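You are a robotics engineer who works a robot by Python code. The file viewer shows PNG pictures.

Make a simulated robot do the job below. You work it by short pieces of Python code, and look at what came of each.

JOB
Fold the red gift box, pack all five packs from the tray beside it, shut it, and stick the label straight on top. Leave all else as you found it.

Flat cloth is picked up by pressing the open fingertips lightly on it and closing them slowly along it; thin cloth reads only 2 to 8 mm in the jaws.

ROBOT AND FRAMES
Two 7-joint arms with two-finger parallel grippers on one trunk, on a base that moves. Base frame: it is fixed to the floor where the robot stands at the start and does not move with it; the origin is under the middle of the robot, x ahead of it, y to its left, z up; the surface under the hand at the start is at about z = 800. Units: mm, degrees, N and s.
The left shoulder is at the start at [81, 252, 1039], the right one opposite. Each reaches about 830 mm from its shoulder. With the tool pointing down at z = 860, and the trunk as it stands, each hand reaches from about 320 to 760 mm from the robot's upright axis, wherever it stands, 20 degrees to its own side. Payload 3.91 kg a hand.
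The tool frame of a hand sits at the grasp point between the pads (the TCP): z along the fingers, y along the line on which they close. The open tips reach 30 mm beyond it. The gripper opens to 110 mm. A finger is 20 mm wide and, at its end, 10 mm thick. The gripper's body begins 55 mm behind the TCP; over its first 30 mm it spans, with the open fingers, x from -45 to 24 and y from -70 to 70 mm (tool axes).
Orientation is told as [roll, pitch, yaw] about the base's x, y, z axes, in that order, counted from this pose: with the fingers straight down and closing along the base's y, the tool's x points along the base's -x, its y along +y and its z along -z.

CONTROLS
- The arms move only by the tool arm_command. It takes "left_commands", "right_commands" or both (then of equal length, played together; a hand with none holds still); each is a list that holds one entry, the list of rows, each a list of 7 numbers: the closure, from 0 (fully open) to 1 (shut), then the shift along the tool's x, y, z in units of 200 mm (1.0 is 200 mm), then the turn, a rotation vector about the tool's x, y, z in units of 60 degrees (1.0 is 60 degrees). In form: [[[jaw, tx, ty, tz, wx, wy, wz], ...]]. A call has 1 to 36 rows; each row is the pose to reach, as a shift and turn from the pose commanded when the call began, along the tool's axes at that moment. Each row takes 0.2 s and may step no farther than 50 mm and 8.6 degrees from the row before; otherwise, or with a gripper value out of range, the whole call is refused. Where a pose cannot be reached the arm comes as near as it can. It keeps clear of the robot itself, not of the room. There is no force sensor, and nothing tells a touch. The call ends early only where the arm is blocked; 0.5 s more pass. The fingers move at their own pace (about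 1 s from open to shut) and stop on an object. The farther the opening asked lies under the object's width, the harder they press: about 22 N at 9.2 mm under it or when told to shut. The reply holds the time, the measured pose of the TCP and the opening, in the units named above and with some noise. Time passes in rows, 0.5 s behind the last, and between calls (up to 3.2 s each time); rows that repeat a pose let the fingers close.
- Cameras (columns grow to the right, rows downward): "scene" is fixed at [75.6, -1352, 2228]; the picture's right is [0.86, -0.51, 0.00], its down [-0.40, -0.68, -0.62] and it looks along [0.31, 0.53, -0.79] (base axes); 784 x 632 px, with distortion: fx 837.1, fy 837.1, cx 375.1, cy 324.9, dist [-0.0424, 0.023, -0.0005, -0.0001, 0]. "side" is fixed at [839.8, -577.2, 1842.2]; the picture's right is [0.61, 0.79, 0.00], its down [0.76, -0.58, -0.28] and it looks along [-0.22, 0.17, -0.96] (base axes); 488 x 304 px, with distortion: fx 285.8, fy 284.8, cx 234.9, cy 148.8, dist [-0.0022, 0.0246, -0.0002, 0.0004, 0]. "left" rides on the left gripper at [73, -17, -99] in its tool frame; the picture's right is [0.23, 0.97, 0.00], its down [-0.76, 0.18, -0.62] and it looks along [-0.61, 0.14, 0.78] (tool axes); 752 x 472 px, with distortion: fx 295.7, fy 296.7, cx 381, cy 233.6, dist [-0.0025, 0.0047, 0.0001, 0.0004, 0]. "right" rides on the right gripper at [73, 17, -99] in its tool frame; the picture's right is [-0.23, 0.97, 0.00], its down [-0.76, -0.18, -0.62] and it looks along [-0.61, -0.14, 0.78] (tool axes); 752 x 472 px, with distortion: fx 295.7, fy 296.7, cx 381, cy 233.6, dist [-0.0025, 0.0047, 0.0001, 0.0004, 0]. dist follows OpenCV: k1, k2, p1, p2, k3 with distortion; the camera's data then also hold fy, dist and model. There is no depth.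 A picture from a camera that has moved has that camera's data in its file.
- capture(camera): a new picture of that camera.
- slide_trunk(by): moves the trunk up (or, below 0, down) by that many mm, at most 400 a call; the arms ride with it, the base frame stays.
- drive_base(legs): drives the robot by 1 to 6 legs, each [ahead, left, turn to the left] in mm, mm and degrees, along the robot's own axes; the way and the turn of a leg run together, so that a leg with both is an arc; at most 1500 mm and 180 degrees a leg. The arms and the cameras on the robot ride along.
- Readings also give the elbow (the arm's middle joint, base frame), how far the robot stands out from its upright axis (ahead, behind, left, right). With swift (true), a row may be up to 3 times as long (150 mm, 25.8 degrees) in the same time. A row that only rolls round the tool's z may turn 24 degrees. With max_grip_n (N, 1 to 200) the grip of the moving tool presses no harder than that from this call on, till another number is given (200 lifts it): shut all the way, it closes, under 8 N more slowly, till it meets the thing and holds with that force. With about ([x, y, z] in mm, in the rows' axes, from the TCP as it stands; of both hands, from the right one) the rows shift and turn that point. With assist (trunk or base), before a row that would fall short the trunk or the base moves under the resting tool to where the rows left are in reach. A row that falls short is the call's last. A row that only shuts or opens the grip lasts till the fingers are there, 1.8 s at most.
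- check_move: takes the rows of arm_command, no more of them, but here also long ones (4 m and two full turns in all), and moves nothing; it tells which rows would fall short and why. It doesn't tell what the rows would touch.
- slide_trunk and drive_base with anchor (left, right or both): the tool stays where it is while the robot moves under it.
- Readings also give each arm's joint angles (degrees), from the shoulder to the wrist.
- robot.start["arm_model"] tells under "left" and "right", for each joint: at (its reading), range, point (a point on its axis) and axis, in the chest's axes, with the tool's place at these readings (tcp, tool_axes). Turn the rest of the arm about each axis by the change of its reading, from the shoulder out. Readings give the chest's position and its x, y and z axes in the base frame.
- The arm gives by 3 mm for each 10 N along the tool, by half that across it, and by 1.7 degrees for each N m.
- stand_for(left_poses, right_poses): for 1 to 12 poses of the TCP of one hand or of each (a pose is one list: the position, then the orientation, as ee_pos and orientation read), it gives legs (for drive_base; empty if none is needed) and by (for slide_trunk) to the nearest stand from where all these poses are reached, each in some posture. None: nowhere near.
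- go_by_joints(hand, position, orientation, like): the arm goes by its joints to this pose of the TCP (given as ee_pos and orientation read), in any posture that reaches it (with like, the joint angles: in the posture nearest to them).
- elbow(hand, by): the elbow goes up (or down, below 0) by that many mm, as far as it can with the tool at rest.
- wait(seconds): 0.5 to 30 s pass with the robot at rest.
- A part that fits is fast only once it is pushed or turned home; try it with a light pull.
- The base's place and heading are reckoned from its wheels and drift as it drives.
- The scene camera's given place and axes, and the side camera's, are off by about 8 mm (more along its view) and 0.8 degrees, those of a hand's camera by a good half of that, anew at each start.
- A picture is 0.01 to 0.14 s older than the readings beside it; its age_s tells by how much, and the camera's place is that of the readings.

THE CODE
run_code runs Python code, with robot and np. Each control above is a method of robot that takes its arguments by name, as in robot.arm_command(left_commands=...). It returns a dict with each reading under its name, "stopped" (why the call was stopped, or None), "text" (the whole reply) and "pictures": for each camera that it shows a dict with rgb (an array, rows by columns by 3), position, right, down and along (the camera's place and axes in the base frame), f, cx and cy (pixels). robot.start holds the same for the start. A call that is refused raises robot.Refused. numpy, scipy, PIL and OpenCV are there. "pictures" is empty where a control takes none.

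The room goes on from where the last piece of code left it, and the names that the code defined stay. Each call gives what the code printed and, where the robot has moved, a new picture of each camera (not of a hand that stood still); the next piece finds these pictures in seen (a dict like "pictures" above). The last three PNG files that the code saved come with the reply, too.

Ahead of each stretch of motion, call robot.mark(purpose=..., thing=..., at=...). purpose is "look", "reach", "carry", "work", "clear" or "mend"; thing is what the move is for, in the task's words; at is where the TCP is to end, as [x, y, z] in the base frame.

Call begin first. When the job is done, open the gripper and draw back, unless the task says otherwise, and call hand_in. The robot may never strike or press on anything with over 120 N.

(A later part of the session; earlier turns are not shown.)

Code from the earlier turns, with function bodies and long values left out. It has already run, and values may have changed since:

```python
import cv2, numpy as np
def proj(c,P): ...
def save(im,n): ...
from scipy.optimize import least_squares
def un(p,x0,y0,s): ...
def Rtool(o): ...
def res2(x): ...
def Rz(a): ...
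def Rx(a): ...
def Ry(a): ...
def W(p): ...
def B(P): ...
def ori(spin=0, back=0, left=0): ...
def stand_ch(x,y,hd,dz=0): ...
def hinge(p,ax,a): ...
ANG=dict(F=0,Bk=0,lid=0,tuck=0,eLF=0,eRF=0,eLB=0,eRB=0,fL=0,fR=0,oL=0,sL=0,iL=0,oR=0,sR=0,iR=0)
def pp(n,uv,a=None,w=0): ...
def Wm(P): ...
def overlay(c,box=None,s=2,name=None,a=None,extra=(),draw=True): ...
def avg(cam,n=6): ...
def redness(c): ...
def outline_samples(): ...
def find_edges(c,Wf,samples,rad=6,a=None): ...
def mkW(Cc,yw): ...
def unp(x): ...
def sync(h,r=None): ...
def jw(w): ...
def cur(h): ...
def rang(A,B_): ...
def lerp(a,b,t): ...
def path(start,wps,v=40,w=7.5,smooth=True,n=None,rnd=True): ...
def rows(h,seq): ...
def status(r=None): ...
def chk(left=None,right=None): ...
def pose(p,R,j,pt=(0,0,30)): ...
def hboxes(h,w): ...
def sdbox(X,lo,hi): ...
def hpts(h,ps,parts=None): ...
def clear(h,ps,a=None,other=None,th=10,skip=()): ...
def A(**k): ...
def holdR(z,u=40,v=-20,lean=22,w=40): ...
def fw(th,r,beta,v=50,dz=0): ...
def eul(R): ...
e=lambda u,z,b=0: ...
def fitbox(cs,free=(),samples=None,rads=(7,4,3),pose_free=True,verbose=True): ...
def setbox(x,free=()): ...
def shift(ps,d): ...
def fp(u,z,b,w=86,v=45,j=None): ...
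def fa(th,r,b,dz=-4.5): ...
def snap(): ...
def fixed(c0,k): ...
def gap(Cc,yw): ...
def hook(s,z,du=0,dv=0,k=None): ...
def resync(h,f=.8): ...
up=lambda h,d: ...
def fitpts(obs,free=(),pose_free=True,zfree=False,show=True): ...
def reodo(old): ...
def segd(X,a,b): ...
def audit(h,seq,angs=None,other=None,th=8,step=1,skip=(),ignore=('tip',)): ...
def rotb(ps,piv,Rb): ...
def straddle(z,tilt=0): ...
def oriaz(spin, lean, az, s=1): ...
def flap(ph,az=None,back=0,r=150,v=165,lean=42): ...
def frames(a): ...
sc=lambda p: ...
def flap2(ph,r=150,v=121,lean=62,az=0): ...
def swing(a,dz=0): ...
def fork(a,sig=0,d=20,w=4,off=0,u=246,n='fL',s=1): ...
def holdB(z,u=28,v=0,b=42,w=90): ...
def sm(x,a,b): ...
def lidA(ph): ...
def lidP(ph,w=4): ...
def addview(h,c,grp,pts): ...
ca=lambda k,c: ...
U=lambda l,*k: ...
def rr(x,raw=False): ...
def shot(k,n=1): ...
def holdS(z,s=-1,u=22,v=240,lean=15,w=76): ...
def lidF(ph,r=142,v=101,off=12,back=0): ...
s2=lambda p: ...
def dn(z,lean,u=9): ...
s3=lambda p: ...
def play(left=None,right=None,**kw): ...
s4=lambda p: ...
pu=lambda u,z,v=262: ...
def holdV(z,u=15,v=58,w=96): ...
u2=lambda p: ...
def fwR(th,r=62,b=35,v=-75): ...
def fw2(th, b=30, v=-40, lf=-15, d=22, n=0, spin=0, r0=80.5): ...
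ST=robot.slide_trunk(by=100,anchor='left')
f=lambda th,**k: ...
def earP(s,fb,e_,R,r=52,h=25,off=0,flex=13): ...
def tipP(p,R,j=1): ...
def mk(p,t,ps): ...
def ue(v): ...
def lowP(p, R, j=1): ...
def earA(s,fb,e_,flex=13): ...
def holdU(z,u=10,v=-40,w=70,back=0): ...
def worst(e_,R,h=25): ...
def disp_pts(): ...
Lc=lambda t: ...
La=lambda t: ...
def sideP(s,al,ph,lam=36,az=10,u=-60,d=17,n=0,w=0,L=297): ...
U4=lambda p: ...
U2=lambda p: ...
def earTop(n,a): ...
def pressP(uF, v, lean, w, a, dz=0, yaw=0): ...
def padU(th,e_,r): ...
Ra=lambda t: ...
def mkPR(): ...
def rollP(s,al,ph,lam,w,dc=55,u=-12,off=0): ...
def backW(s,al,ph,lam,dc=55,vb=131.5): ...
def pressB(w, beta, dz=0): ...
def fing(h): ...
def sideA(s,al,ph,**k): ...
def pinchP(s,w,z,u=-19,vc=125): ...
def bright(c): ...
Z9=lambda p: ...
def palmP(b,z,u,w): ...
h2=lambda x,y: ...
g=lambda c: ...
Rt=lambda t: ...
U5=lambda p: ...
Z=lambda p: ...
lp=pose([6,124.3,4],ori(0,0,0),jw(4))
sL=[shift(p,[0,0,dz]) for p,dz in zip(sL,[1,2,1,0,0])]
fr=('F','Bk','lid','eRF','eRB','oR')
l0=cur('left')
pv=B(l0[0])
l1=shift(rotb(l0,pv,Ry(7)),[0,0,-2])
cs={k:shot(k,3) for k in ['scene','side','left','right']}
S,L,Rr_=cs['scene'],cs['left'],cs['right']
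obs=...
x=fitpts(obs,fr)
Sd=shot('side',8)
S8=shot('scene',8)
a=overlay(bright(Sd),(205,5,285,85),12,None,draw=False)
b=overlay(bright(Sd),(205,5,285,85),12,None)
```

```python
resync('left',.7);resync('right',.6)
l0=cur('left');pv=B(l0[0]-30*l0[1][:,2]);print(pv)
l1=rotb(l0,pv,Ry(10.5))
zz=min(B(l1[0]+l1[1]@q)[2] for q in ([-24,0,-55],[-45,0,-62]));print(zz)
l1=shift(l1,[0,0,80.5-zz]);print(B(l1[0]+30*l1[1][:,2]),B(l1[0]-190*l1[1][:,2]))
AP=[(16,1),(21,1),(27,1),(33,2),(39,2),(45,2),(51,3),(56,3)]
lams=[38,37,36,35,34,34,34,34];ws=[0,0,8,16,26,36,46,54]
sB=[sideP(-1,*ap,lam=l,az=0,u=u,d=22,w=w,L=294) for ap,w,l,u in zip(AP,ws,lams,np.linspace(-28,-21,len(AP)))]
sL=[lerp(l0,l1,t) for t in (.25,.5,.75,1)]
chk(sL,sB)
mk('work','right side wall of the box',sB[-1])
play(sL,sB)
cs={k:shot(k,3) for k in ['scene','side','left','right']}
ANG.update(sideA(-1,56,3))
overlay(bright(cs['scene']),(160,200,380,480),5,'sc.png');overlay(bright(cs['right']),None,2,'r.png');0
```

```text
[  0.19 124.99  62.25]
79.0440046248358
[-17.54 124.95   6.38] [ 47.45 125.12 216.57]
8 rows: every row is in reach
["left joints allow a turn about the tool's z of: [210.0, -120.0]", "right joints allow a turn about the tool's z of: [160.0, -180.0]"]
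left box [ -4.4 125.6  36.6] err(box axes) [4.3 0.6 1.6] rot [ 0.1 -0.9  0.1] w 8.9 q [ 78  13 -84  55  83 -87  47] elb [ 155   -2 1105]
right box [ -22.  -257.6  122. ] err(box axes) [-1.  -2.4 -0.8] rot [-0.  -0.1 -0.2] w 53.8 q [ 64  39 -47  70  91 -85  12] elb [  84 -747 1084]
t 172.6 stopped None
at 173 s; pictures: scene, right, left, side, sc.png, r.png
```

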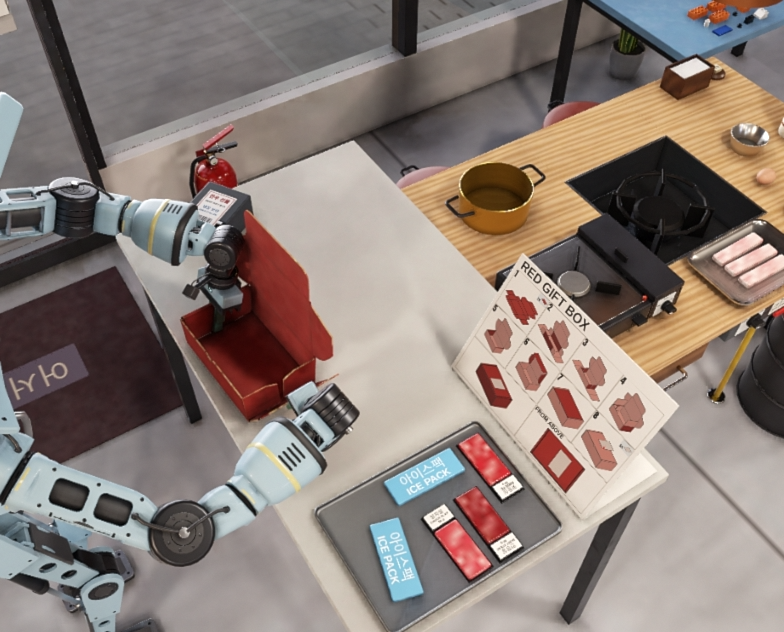

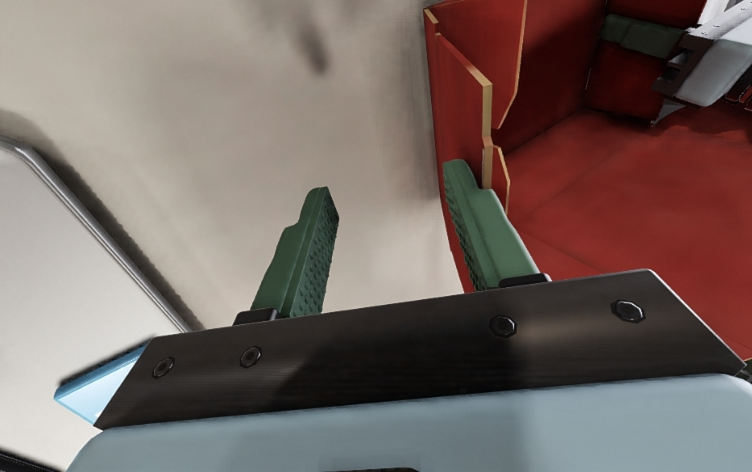

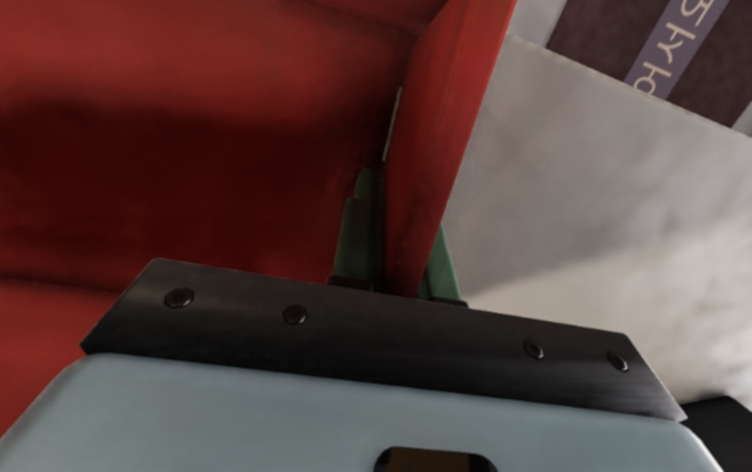

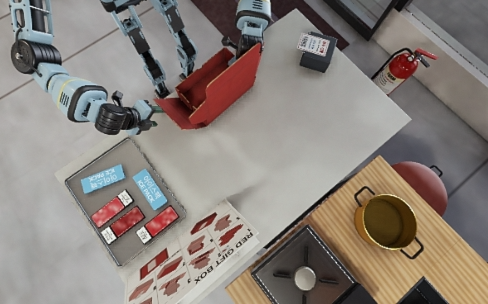

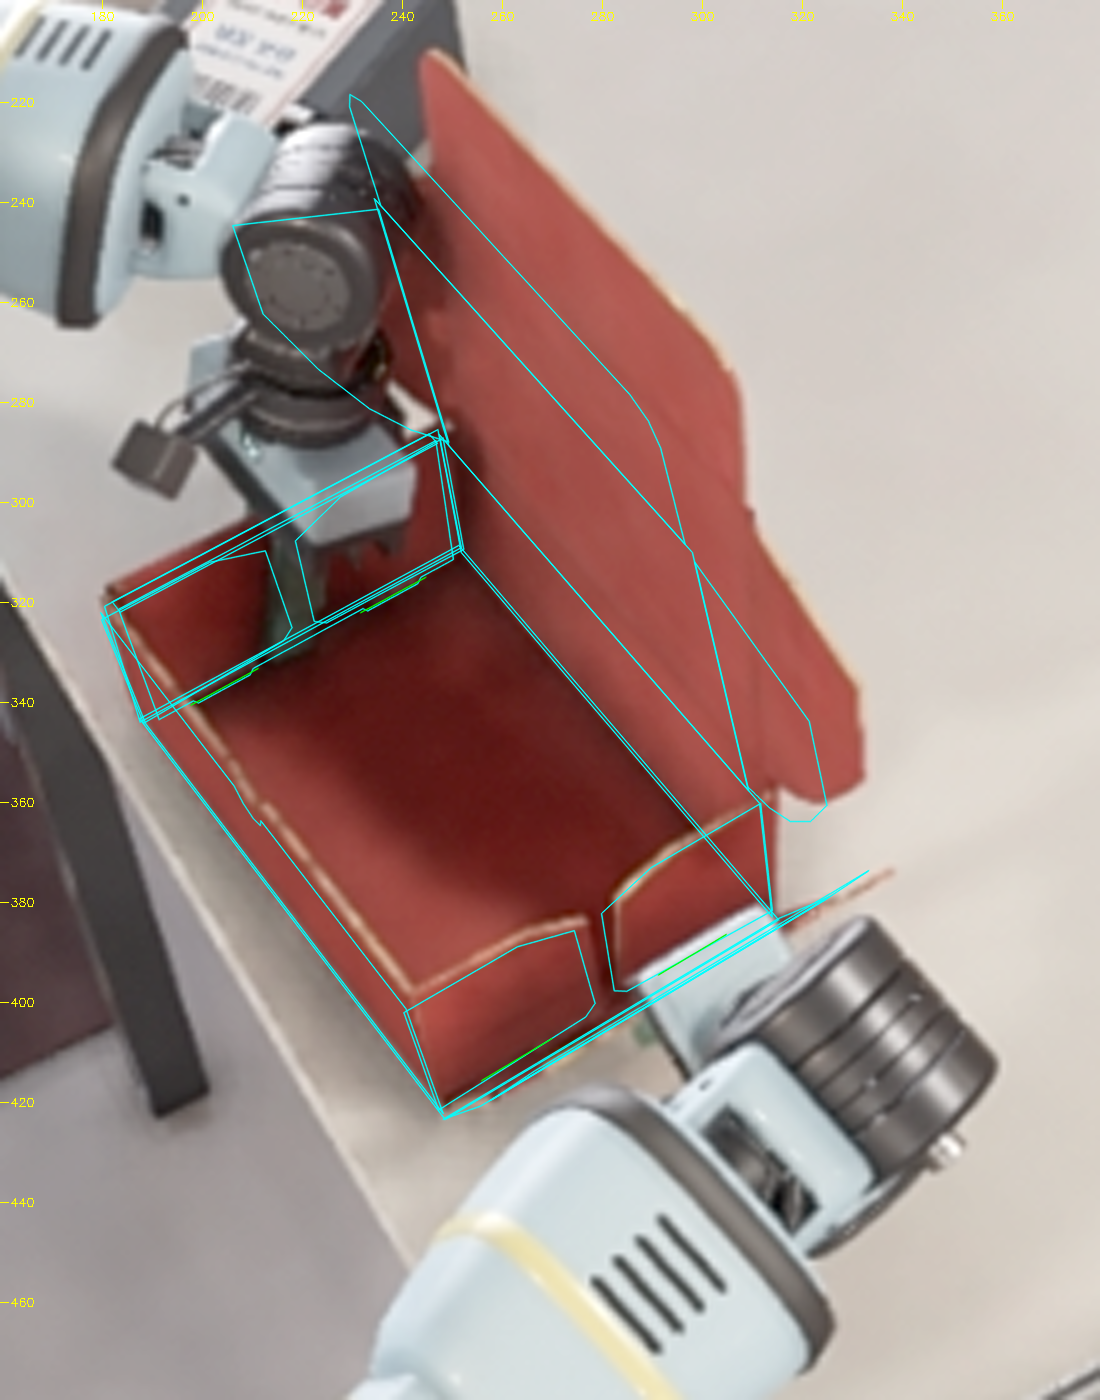

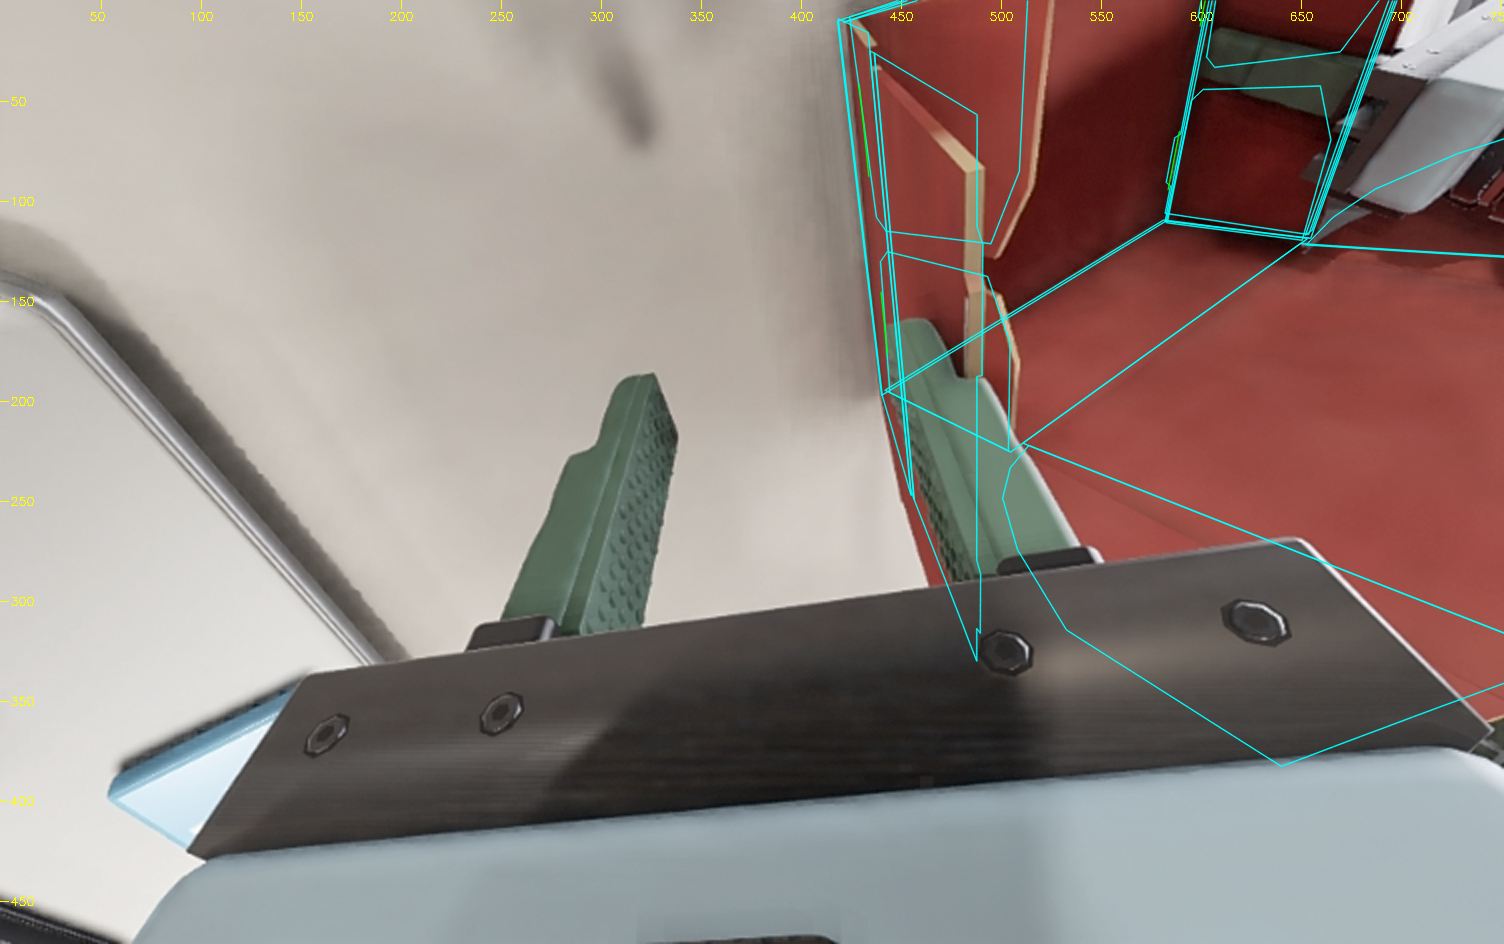

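```python
def fit6(obs,free=(),prior=(30,30,10,8,8,8),show=True):
    x0=np.r_[0,0,0,0,0,0,[ANG[k] for k in free]].astype(float)
    def Wf(x,P): return Wm((P@(Rz(x[2])@Ry(x[4])@Rx(x[5])).T)+[x[0],x[1],x[3]])
    def rr(x,raw=False):
        a=A(**dict(zip(free,x[6:])));r=[]
        for c,n,p,uv in obs: r+=list((proj(c,Wf(x,pp(n,[p[:2]],a,p[2] if len(p)>2 else 0)))[0]-uv)/(.6 if c['f']>800 or c['f']<290 else 1.5))
        if raw: return np.array(r)
        return np.r_[r,(x-x0)/np.r_[prior,[60]*len(free)]]
    x=least_squares(rr,x0,loss='soft_l1').x
    if show: print('du,dv,dyaw,dz,pitch(back down +),roll',x[:6].round(1),{k:round(float(v),1) for k,v in zip(free,x[6:])},'res',np.linalg.norm(rr(x,True).reshape(-1,2),axis=1).round(1))
    return x
S,L,Rr_=cs['scene'],cs['left'],cs['right']
U2=lambda p:un(p,0,0,2)
obs=[(S,'lid',(320,-117,-1.5),U5((752,513))),(S,'tuck',(389,107,0),U5((425,55))),(S,'fR',(288,-188,-1.5),U5((859,686))),(S,'fR',(232,-188,-1.5),U5((865,775))),
(S,'F',(-162,-125,-1.5),U5((411,991))),(S,'iR',(75,-294,-1.5),U5((894,871))),(S,'oL',(-82,208.5,-3),U5((108,585))),(S,'eRF',(-144,-201.5,-1.5),U5((586,920))),(S,'eRB',(144,-201.5,-1.5),U5((617,903))),(S,'Bk',(161,-125,-1.5),U5((773,793))),(S,'base',(-81.5,-128.5,-3),U5((452,1110))),
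(Rr_,'iR',(-75,-294,0),U2((985,166))),(Rr_,'iR',(-75,-294,-3),U2((966,171))),(Rr_,'oR',(-82,-208.5,-3),U2((847,23))),(Rr_,'oR',(82,-208.5,-3),U2((906,498))),
(Rr_,'eRB',(144,-201.5,-1.5),U2((1000,294))),(Rr_,'eRB',(156,-177,-1.5),U2((1018,360))),(Rr_,'eRF',(-144,-201.5,-1.5),U2((998,257))),(Rr_,'eRF',(-156,-177,-1.5),U2((1033,192))),(Rr_,'base',(81.5,118.5,0),U2((1170,217))),(Rr_,'lid',(161,117,0),U2((1303,252)))]
fr=('F','Bk','lid','eRF','eRB','oR','iR')
x=fit6(obs,fr);fing('left');fing('right')
```

```text
du,dv,dyaw,dz,pitch(back down +),roll [-0.5  0.1  0.3  6.   2.2  0.1] {'F': 88.5, 'Bk': 87.7, 'lid': 1.1, 'eRF': 90.5, 'eRB': 90.5, 'oR': 51.2, 'iR': 8.1} res [ 0.2  1.4  0.6  2.   0.3  2.2  2.3  1.   1.4  0.9  3.   0.2  0.1 10.
  4.8  0.7  0.7  0.3  0.9  2.9  0.3]
[-12.9 140.1   7.9] [-12.8 130.1   7.9] [-12.8 121.2   7.8] [-12.7 111.2   7.8] 
[ -21.8 -210.3  117.8] [ -21.9 -218.6  112.2] [ -21.9 -263.2   82.1] [ -21.9 -271.5   76.5]
at 173 s; pictures: none, as the robot has not moved
```

```python
ANG.update(Bk=87.7,lid=0,F=88.5,eRF=90,eRB=90)
resync('right',.6)
l0=cur('left');l1=shift(l0,[0,0,-7])
sL=[lerp(l0,l1,.6),l1]
AP=[(58,4),(63,5),(68,6),(73,7)]
sB=[sideP(-1,*ap,lam=34,az=0,u=-20,d=21,w=w,L=294) for ap,w in zip(AP,[58,62,62,62])]
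RP=[(80,8,34,62,57),(86,10,34,62,56),(90,14,34,62,56),(90,22,34,62,55),(90,33,33,62,55),(90,44,33,63,55),(90,55,32,65,55),(90,66,29,68,55),(90,77,25,67,55),(90,87,20,64,55)]
sB+=[rollP(-1,*r,-19) for r in RP]
angs=[sideA(-1,*ap) for ap in AP]+[sideA(-1,*r[:2]) for r in RP]
audit('right',sB,angs,l1,th=10,step=1)
chk(sL,sB)
mk('work','right side wall and inner wall of the box',sB[-1])
play(sL,sB)
cs={k:shot(k,3) for k in ['scene','side','left','right']}
ANG.update(sideA(-1,90,87));fing('right');fing('left')
overlay(bright(cs['scene']),(160,200,380,480),5,'sc.png');overlay(bright(cs['right']),None,2,'r.png');0
```

```text
0 ik 0.0 33 elz 1101 {'fin+:iR': 3.3, 'zmin': 79.1, 'fore': 156}
1 ik 0.0 35 elz 1110 {'fin+:iR': 4.2, 'zmin': 83.4, 'fore': 161}
2 ik 0.0 36 elz 1112 {'fin+:iR': 6.1, 'zmin': 88.7, 'fore': 164}
3 ik 0.0 37 elz 1113 {'fin+:iR': 8.5, 'zmin': 92.7, 'fore': 168}
4 ik 0.0 38 elz 1115 {'zmin': 98.5, 'fore': 173}
5 ik 0.0 39 elz 1114 {'zmin': 99.0, 'fore': 178}
6 ik 0.0 40 elz 1113 {'zmin': 98.4, 'fore': 181}
7 ik 0.0 40 elz 1112 {'zmin': 95.4, 'fore': 176}
8 ik 0.0 41 elz 1111 {'zmin': 91.7, 'fore': 169}
9 ik 0.0 42 elz 1107 {'zmin': 84.0, 'fore': 162}
10 ik 0.0 43 elz 1105 {'zmin': 75.0, 'fore': 156}
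11 ik 0.0 43 elz 1106 {'zmin': 67.4, 'fore': 150}
12 ik 0.0 42 elz 1109 {'zmin': 62.5, 'fore': 144}
13 ik 0.0 41 elz 1114 {'zmin': 59.9, 'fore': 139}
14 rows: every row is in reach
["left joints allow a turn about the tool's z of: [210.0, -130.0]", "right joints allow a turn about the tool's z of: [140.0, -210.0]"]
left box [ -6.7 125.2  33. ] err(box axes) [1.9 0.2 5. ] rot [-0.1 -2.3  0.1] w 9.5 q [ 78  14 -84  56  82 -86  48] elb [ 154    1 1103]
right box [ -20.1 -110.8  104.7] err(box axes) [-1.1  1.2  2.3] rot [ 0.5 -0.1 -0.2] w 64.5 q [ 68  26 -59  79  73 -83  36] elb [ 120 -678 1073]
t 176.0 stopped None
[-19.9 -60.8  91.4] [-19.9 -70.1  87.9] [ -20.  -130.5   65.3] [ -20.1 -139.9   61.8] 
[-14.6 139.8   4. ] [-14.5 129.8   4. ] [-14.4 120.3   4.1] [-14.3 110.3   4.1]
at 176 s; pictures: scene, right, side, sc.png, r.png
```

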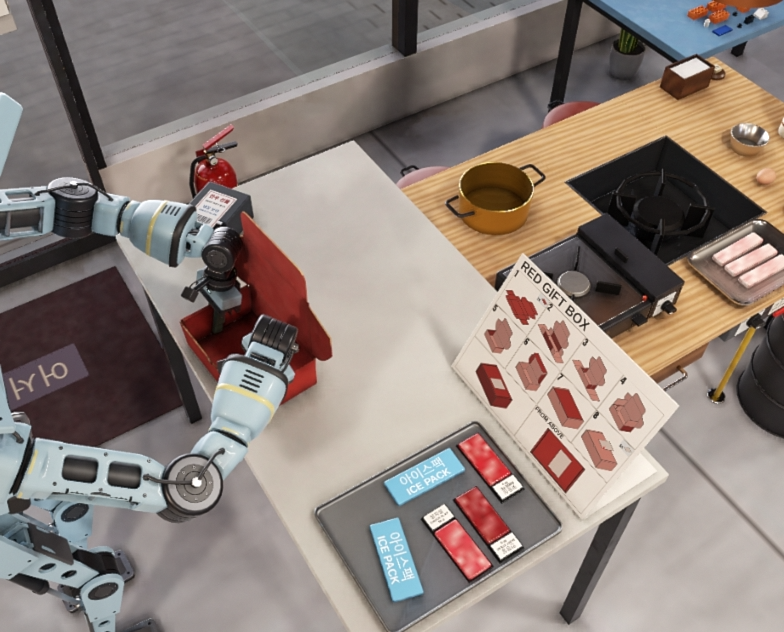

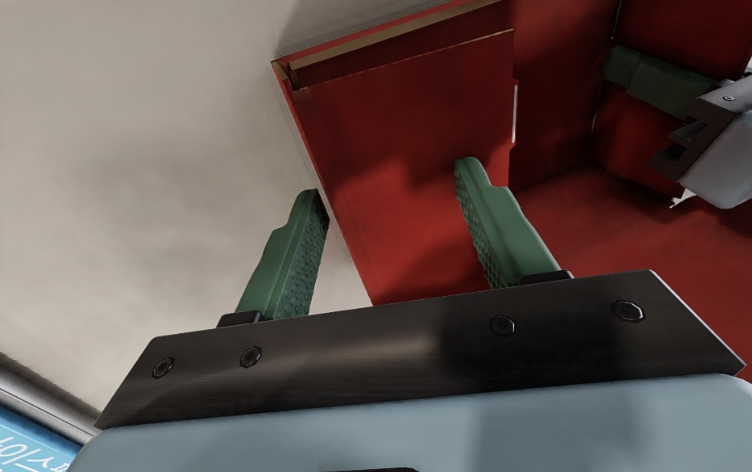

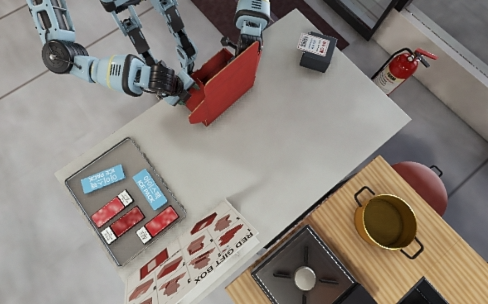

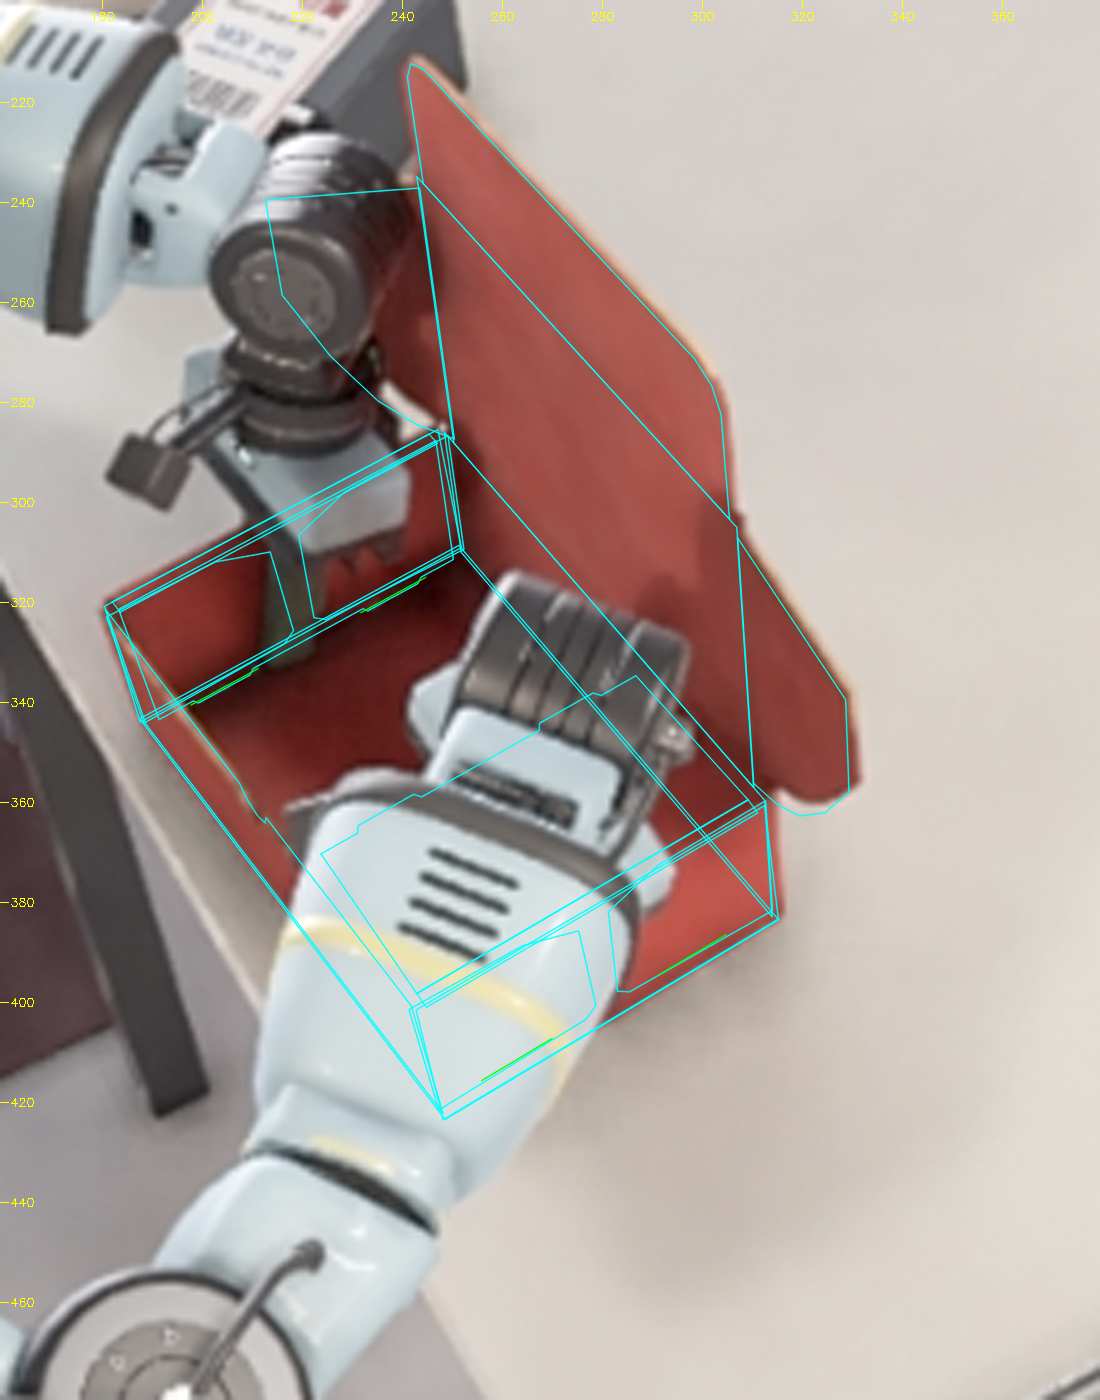

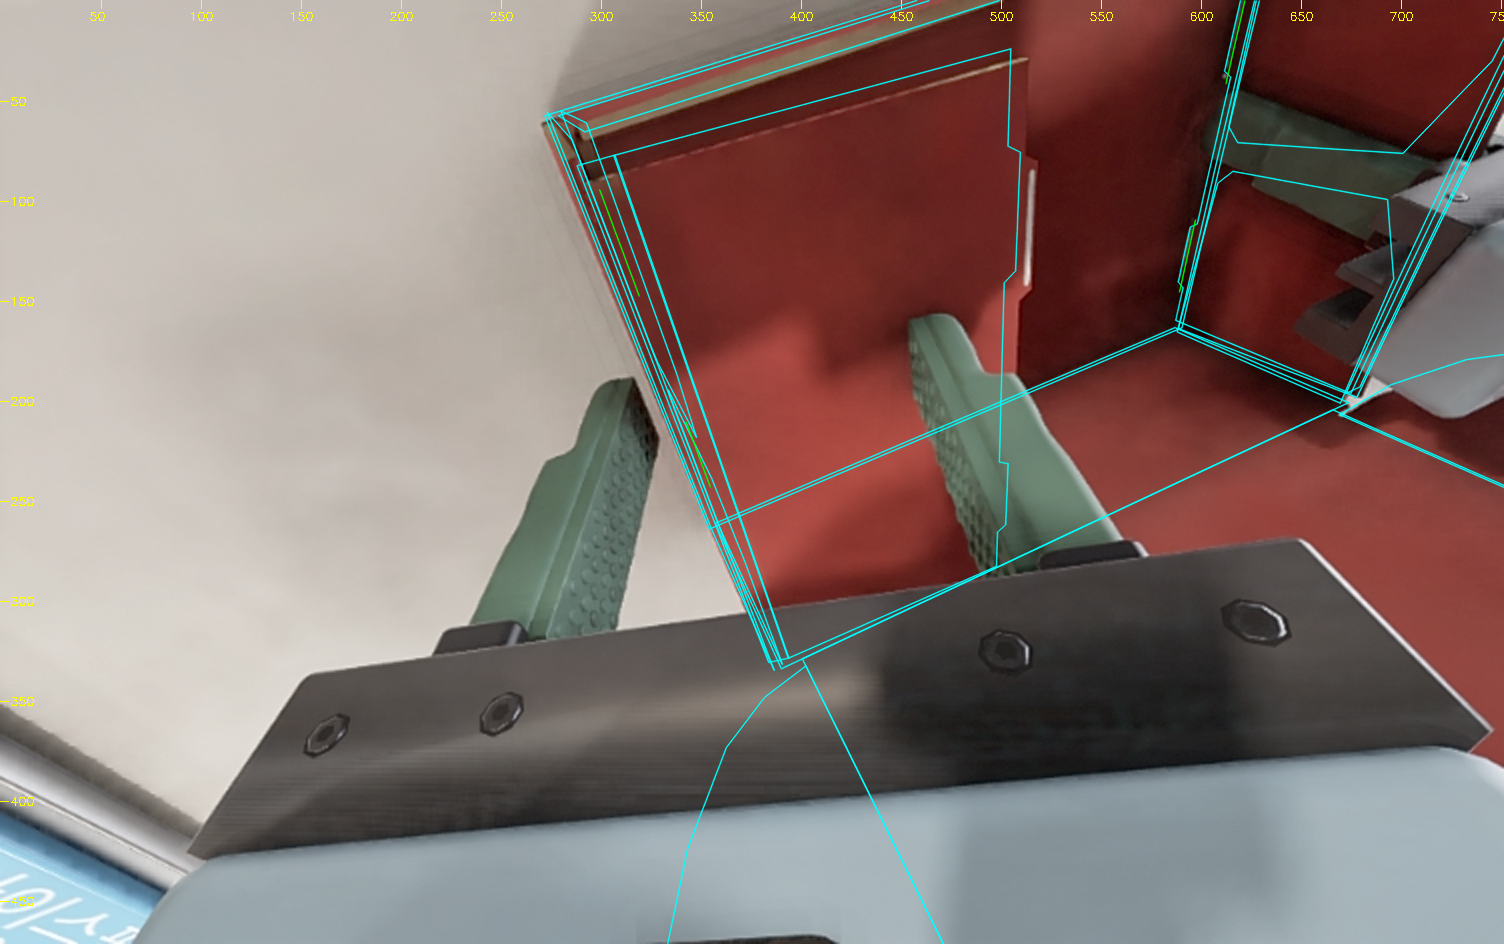

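```python
resync('right',.6)
sR=[]
for ph,lam,dc,vb in [(92,16,55,133),(103,12,56,132.5),(115,8,59,132),(127,4,62,131.7),(138,1,66,131.5)]:
    w=backW(-1,90,ph,lam,dc,vb);p=rollP(-1,90,ph,lam,w,dc,-19);sR.append((p[0],p[1],jw(w-1)))
    print(ph,round(w,1),B(p[0]+p[1]@[0,w/2,30]).round(1),clear('right',p,sideA(-1,90,ph),cur('left'),8,skip=('iR','oR','sR','eRF','eRB')))
for vi,z in [(78,17),(86,7),(99,5),(112,6)]:
    sR.append(pinchP(-1,131.8-vi,z,u=-19,vc=(131.8+vi)/2))
sR+=[pinchP(-1,2,7,u=-19,vc=124.3),pinchP(-1,2,7,u=-19,vc=125)]
print(clear('right',sR[-5],None,cur('left'),8,skip=('iR','oR','sR','eRF','eRB')))
chk(None,sR)
mk('work','right inner wall of the box',sR[-1]);play(None,sR)
cs={k:shot(k,4) for k in ['scene','side','left','right']}
ANG.update(oR=90,sR=90,iR=90);fing('right');fing('left')
overlay(bright(cs['scene']),(160,200,380,480),5,'sc.png');overlay(g(cs['right']),(200,0,560,310),4,'r.png',draw=False);overlay(g(cs['right']),(200,0,560,310),4,'r2.png');0
```

```text
92 64.2 [-19.  -71.3  80.3] {'zmin': 59.8}
103 62.9 [-19. -71.  69.] {'zmin': 53.9}
115 61.4 [-19.  -71.2  56.9] {'zmin': 47.0}
127 57.8 [-19.  -74.1  44.8] {'zmin': 40.1}
138 53.1 [-19.  -78.4  33. ] {'zmin': 31.9}
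{'zmin': 7.0}
11 rows: every row is in reach
["right joints allow a turn about the tool's z of: [170.0, -220.0]"]
left box [ -6.3 124.2  32.8] err(box axes) [ 2.3 -0.8  4.8] rot [-0.2 -2.2  0.1] w 9.5 q [ 78  14 -84  55  82 -86  48] elb [ 157   -1 1102]
right box [ -19.1 -125.1   38.9] err(box axes) [-0.1 -0.1  1.9] rot [-0.2 -0.2  0.4] w 8.8 q [ 69  20 -70  71  58 -86  40] elb [ 132 -644 1070]
t 179.1 stopped None
[ -19.1 -110.8    8.9] [ -19.  -120.8    8.9] [ -18.9 -129.6    9. ] [ -18.8 -139.6    9. ] 
[-14.2 138.8   3.8] [-14.1 128.8   3.8] [-14.1 119.3   3.9] [-14.  109.3   3.9]
at 179 s; pictures: scene, right, side, sc.png, r.png, r2.png
```

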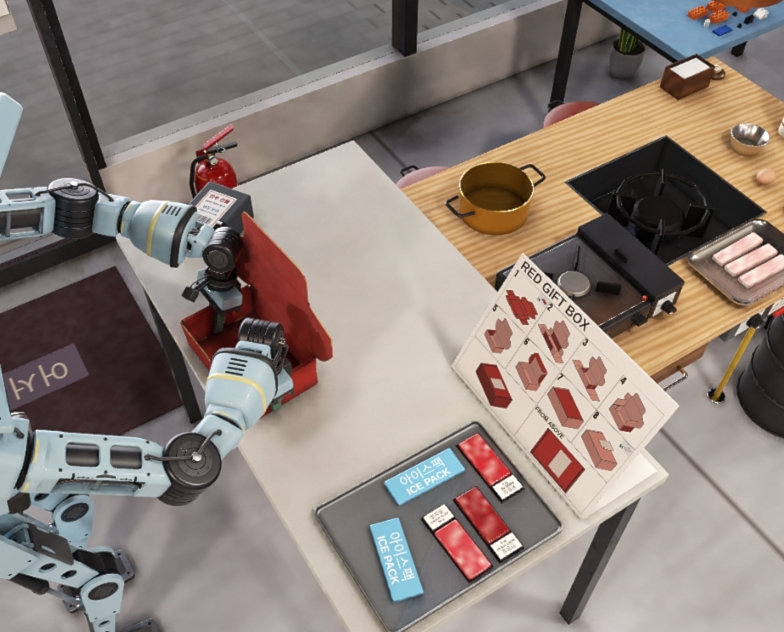

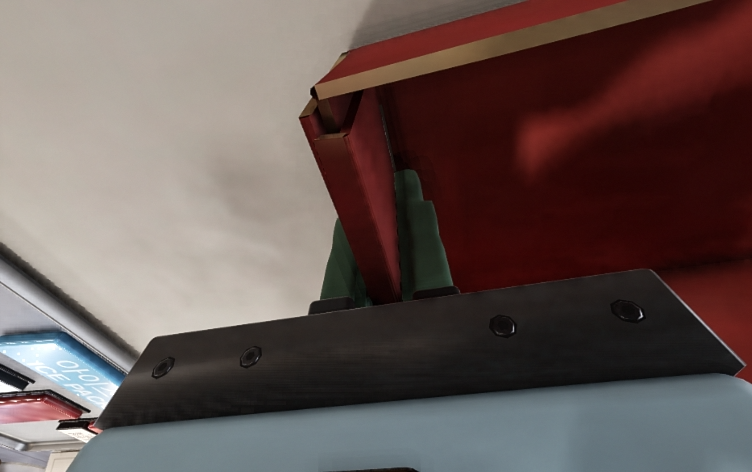

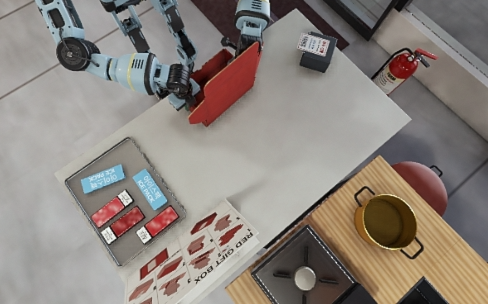

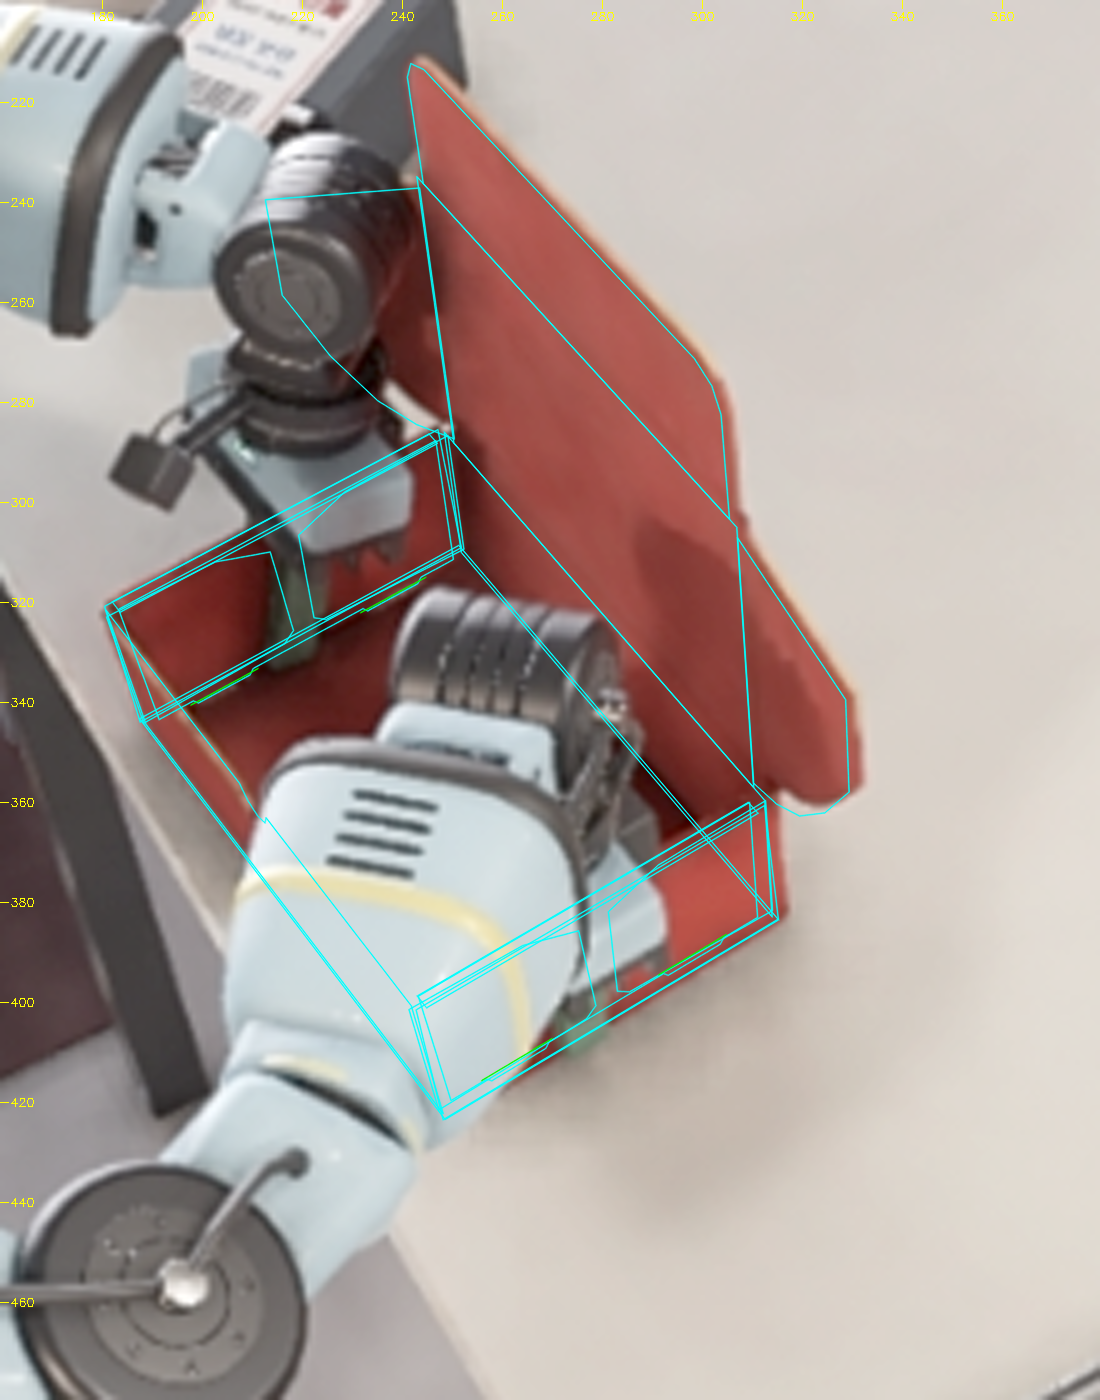

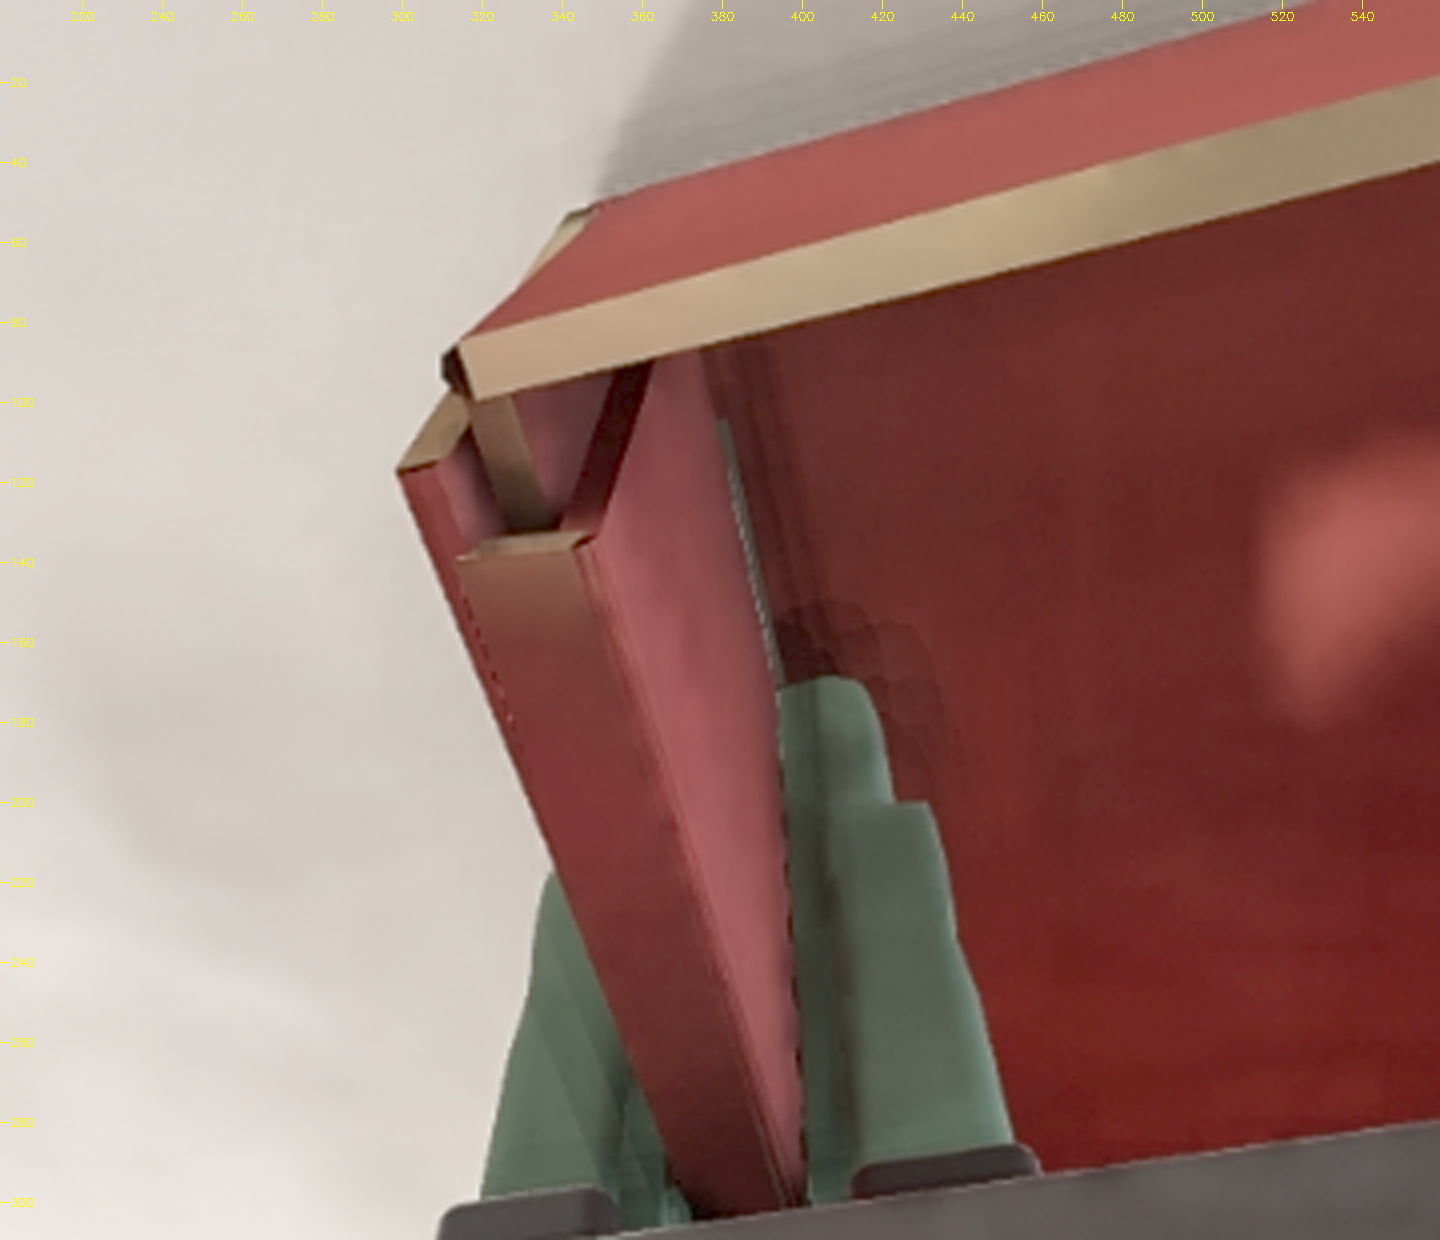

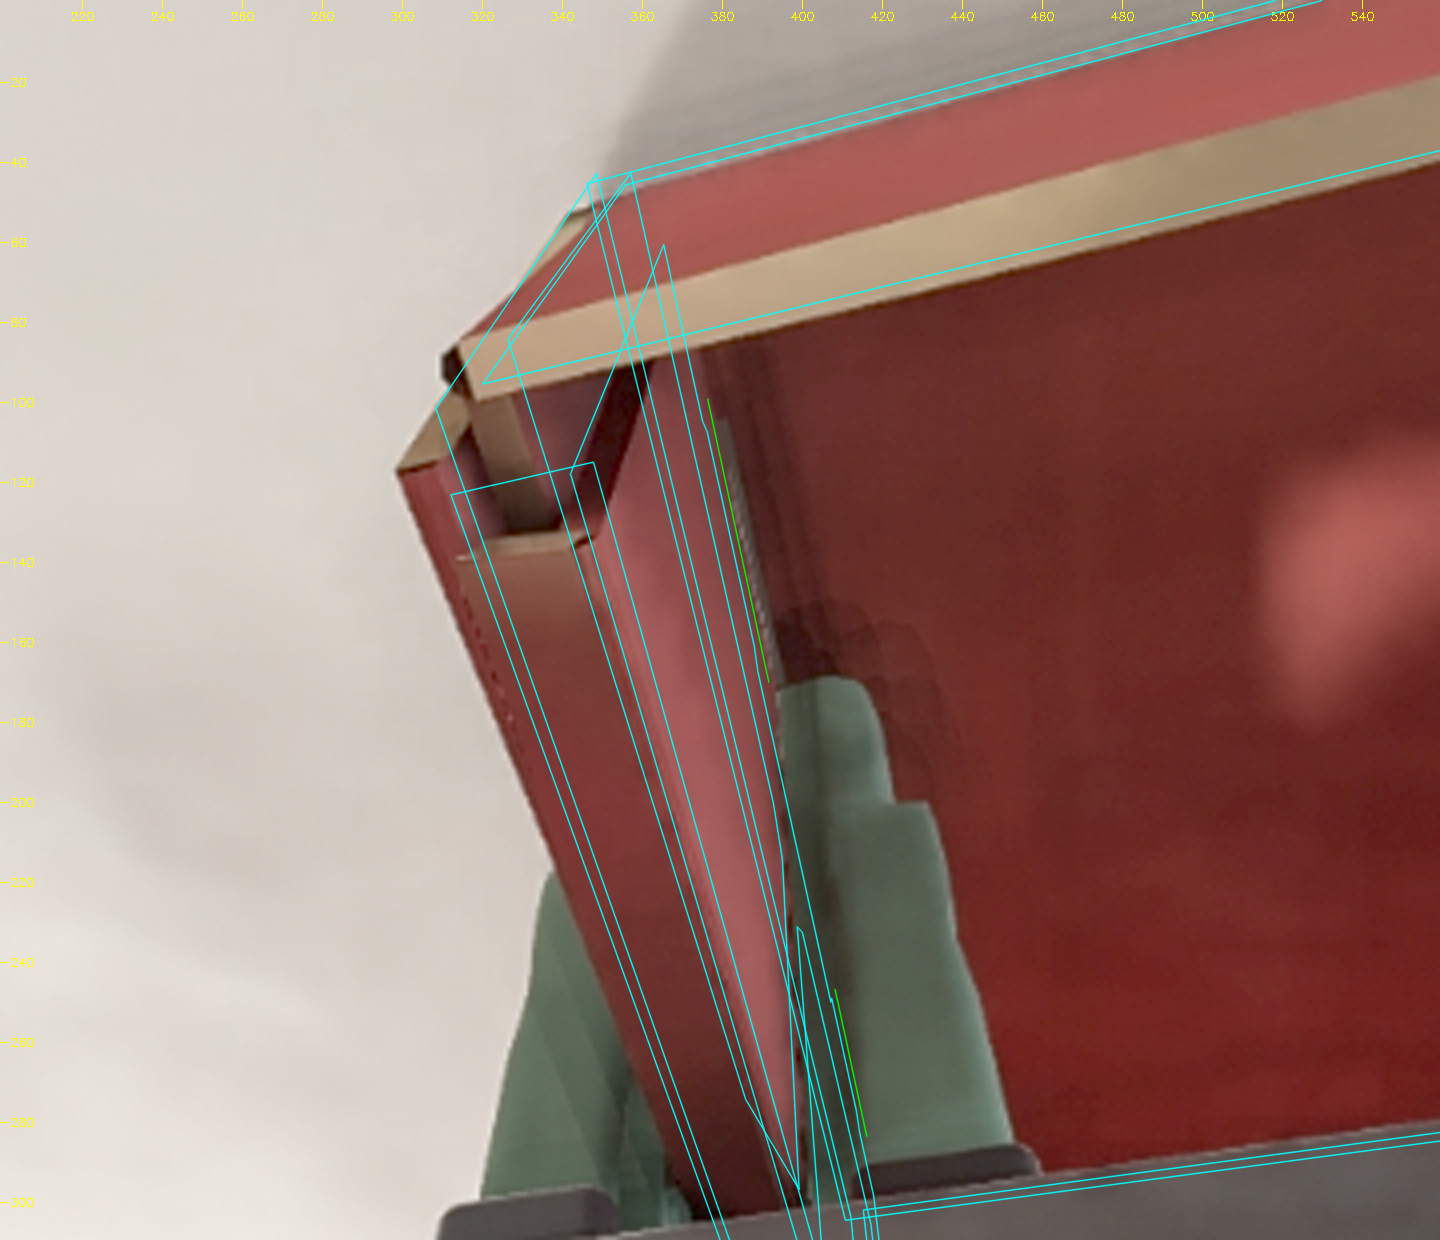

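```python
resync('right',.7)
r0=cur('right');pv=B(r0[0]-24*r0[1][:,2]);print(pv)
sR=[]
for b,zz in [(3,89),(10,85),(17,81),(19,77),(19,75)]:
    p=rotb((r0[0],r0[1],jw(7.5)),pv,Ry(-b));z=B(p[0]+p[1]@[24,0,-55])[2];p=shift(p,[0,0,zz-z]);sR.append(p)
    print(B(p[0]+p[1]@[24,0,-55]).round(1),B(p[0]+p[1]@[10,0,30]).round(1))
mk('work','top of the right side wall: press its tabs home',sR[-1]);play(None,sR)
cs={k:shot(k,4) for k in ['scene','side','left','right']}
fing('right');P=np.array(ST['right_ee_pos']);R=Rtool(ST['right_orientation']);print('palm edge',B(P+R@[24,0,-55]))
overlay(g(cs['right']),(200,60,460,310),5,'r.png',draw=False);0
```

```text
[ -19.07 -125.06   62.36]
[ -44.7 -125.1   89. ] [ -26.2 -125.2    4.9]
[ -48.1 -125.1   85. ] [ -19.5 -125.2    3.8]
[ -51.1 -125.1   81. ] [ -12.8 -125.2    3.9]
[ -51.9 -125.1   77. ] [ -10.9 -125.2    1.2]
[ -51.9 -125.1   75. ] [ -10.9 -125.2   -0.8]
["right joints allow a turn about the tool's z of: [170.0, -250.0]"]
left box [ -6.3 124.3  32.9] err(box axes) [ 2.3 -0.7  4.9] rot [-0.3 -2.  -0.1] w 9.5 q [ 78  14 -84  55  82 -86  47] elb [ 157   -1 1102]
right box [  -9.5 -126.3   34.8] err(box axes) [ 1.7 -1.2  4. ] rot [0.2 0.8 0.2] w 9.7 q [ 65  26 -72  84  43 -74  50] elb [ 111 -677 1058]
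t 180.2 stopped None
[  -0.2 -111.4    6.4] [  -0.1 -121.4    6.4] [  -0.1 -131.1    6.3] [  -0.  -141.1    6.3] 
palm edge [ -49.58 -126.65   79.52]
at 180 s; pictures: scene, right, side, r.png
```

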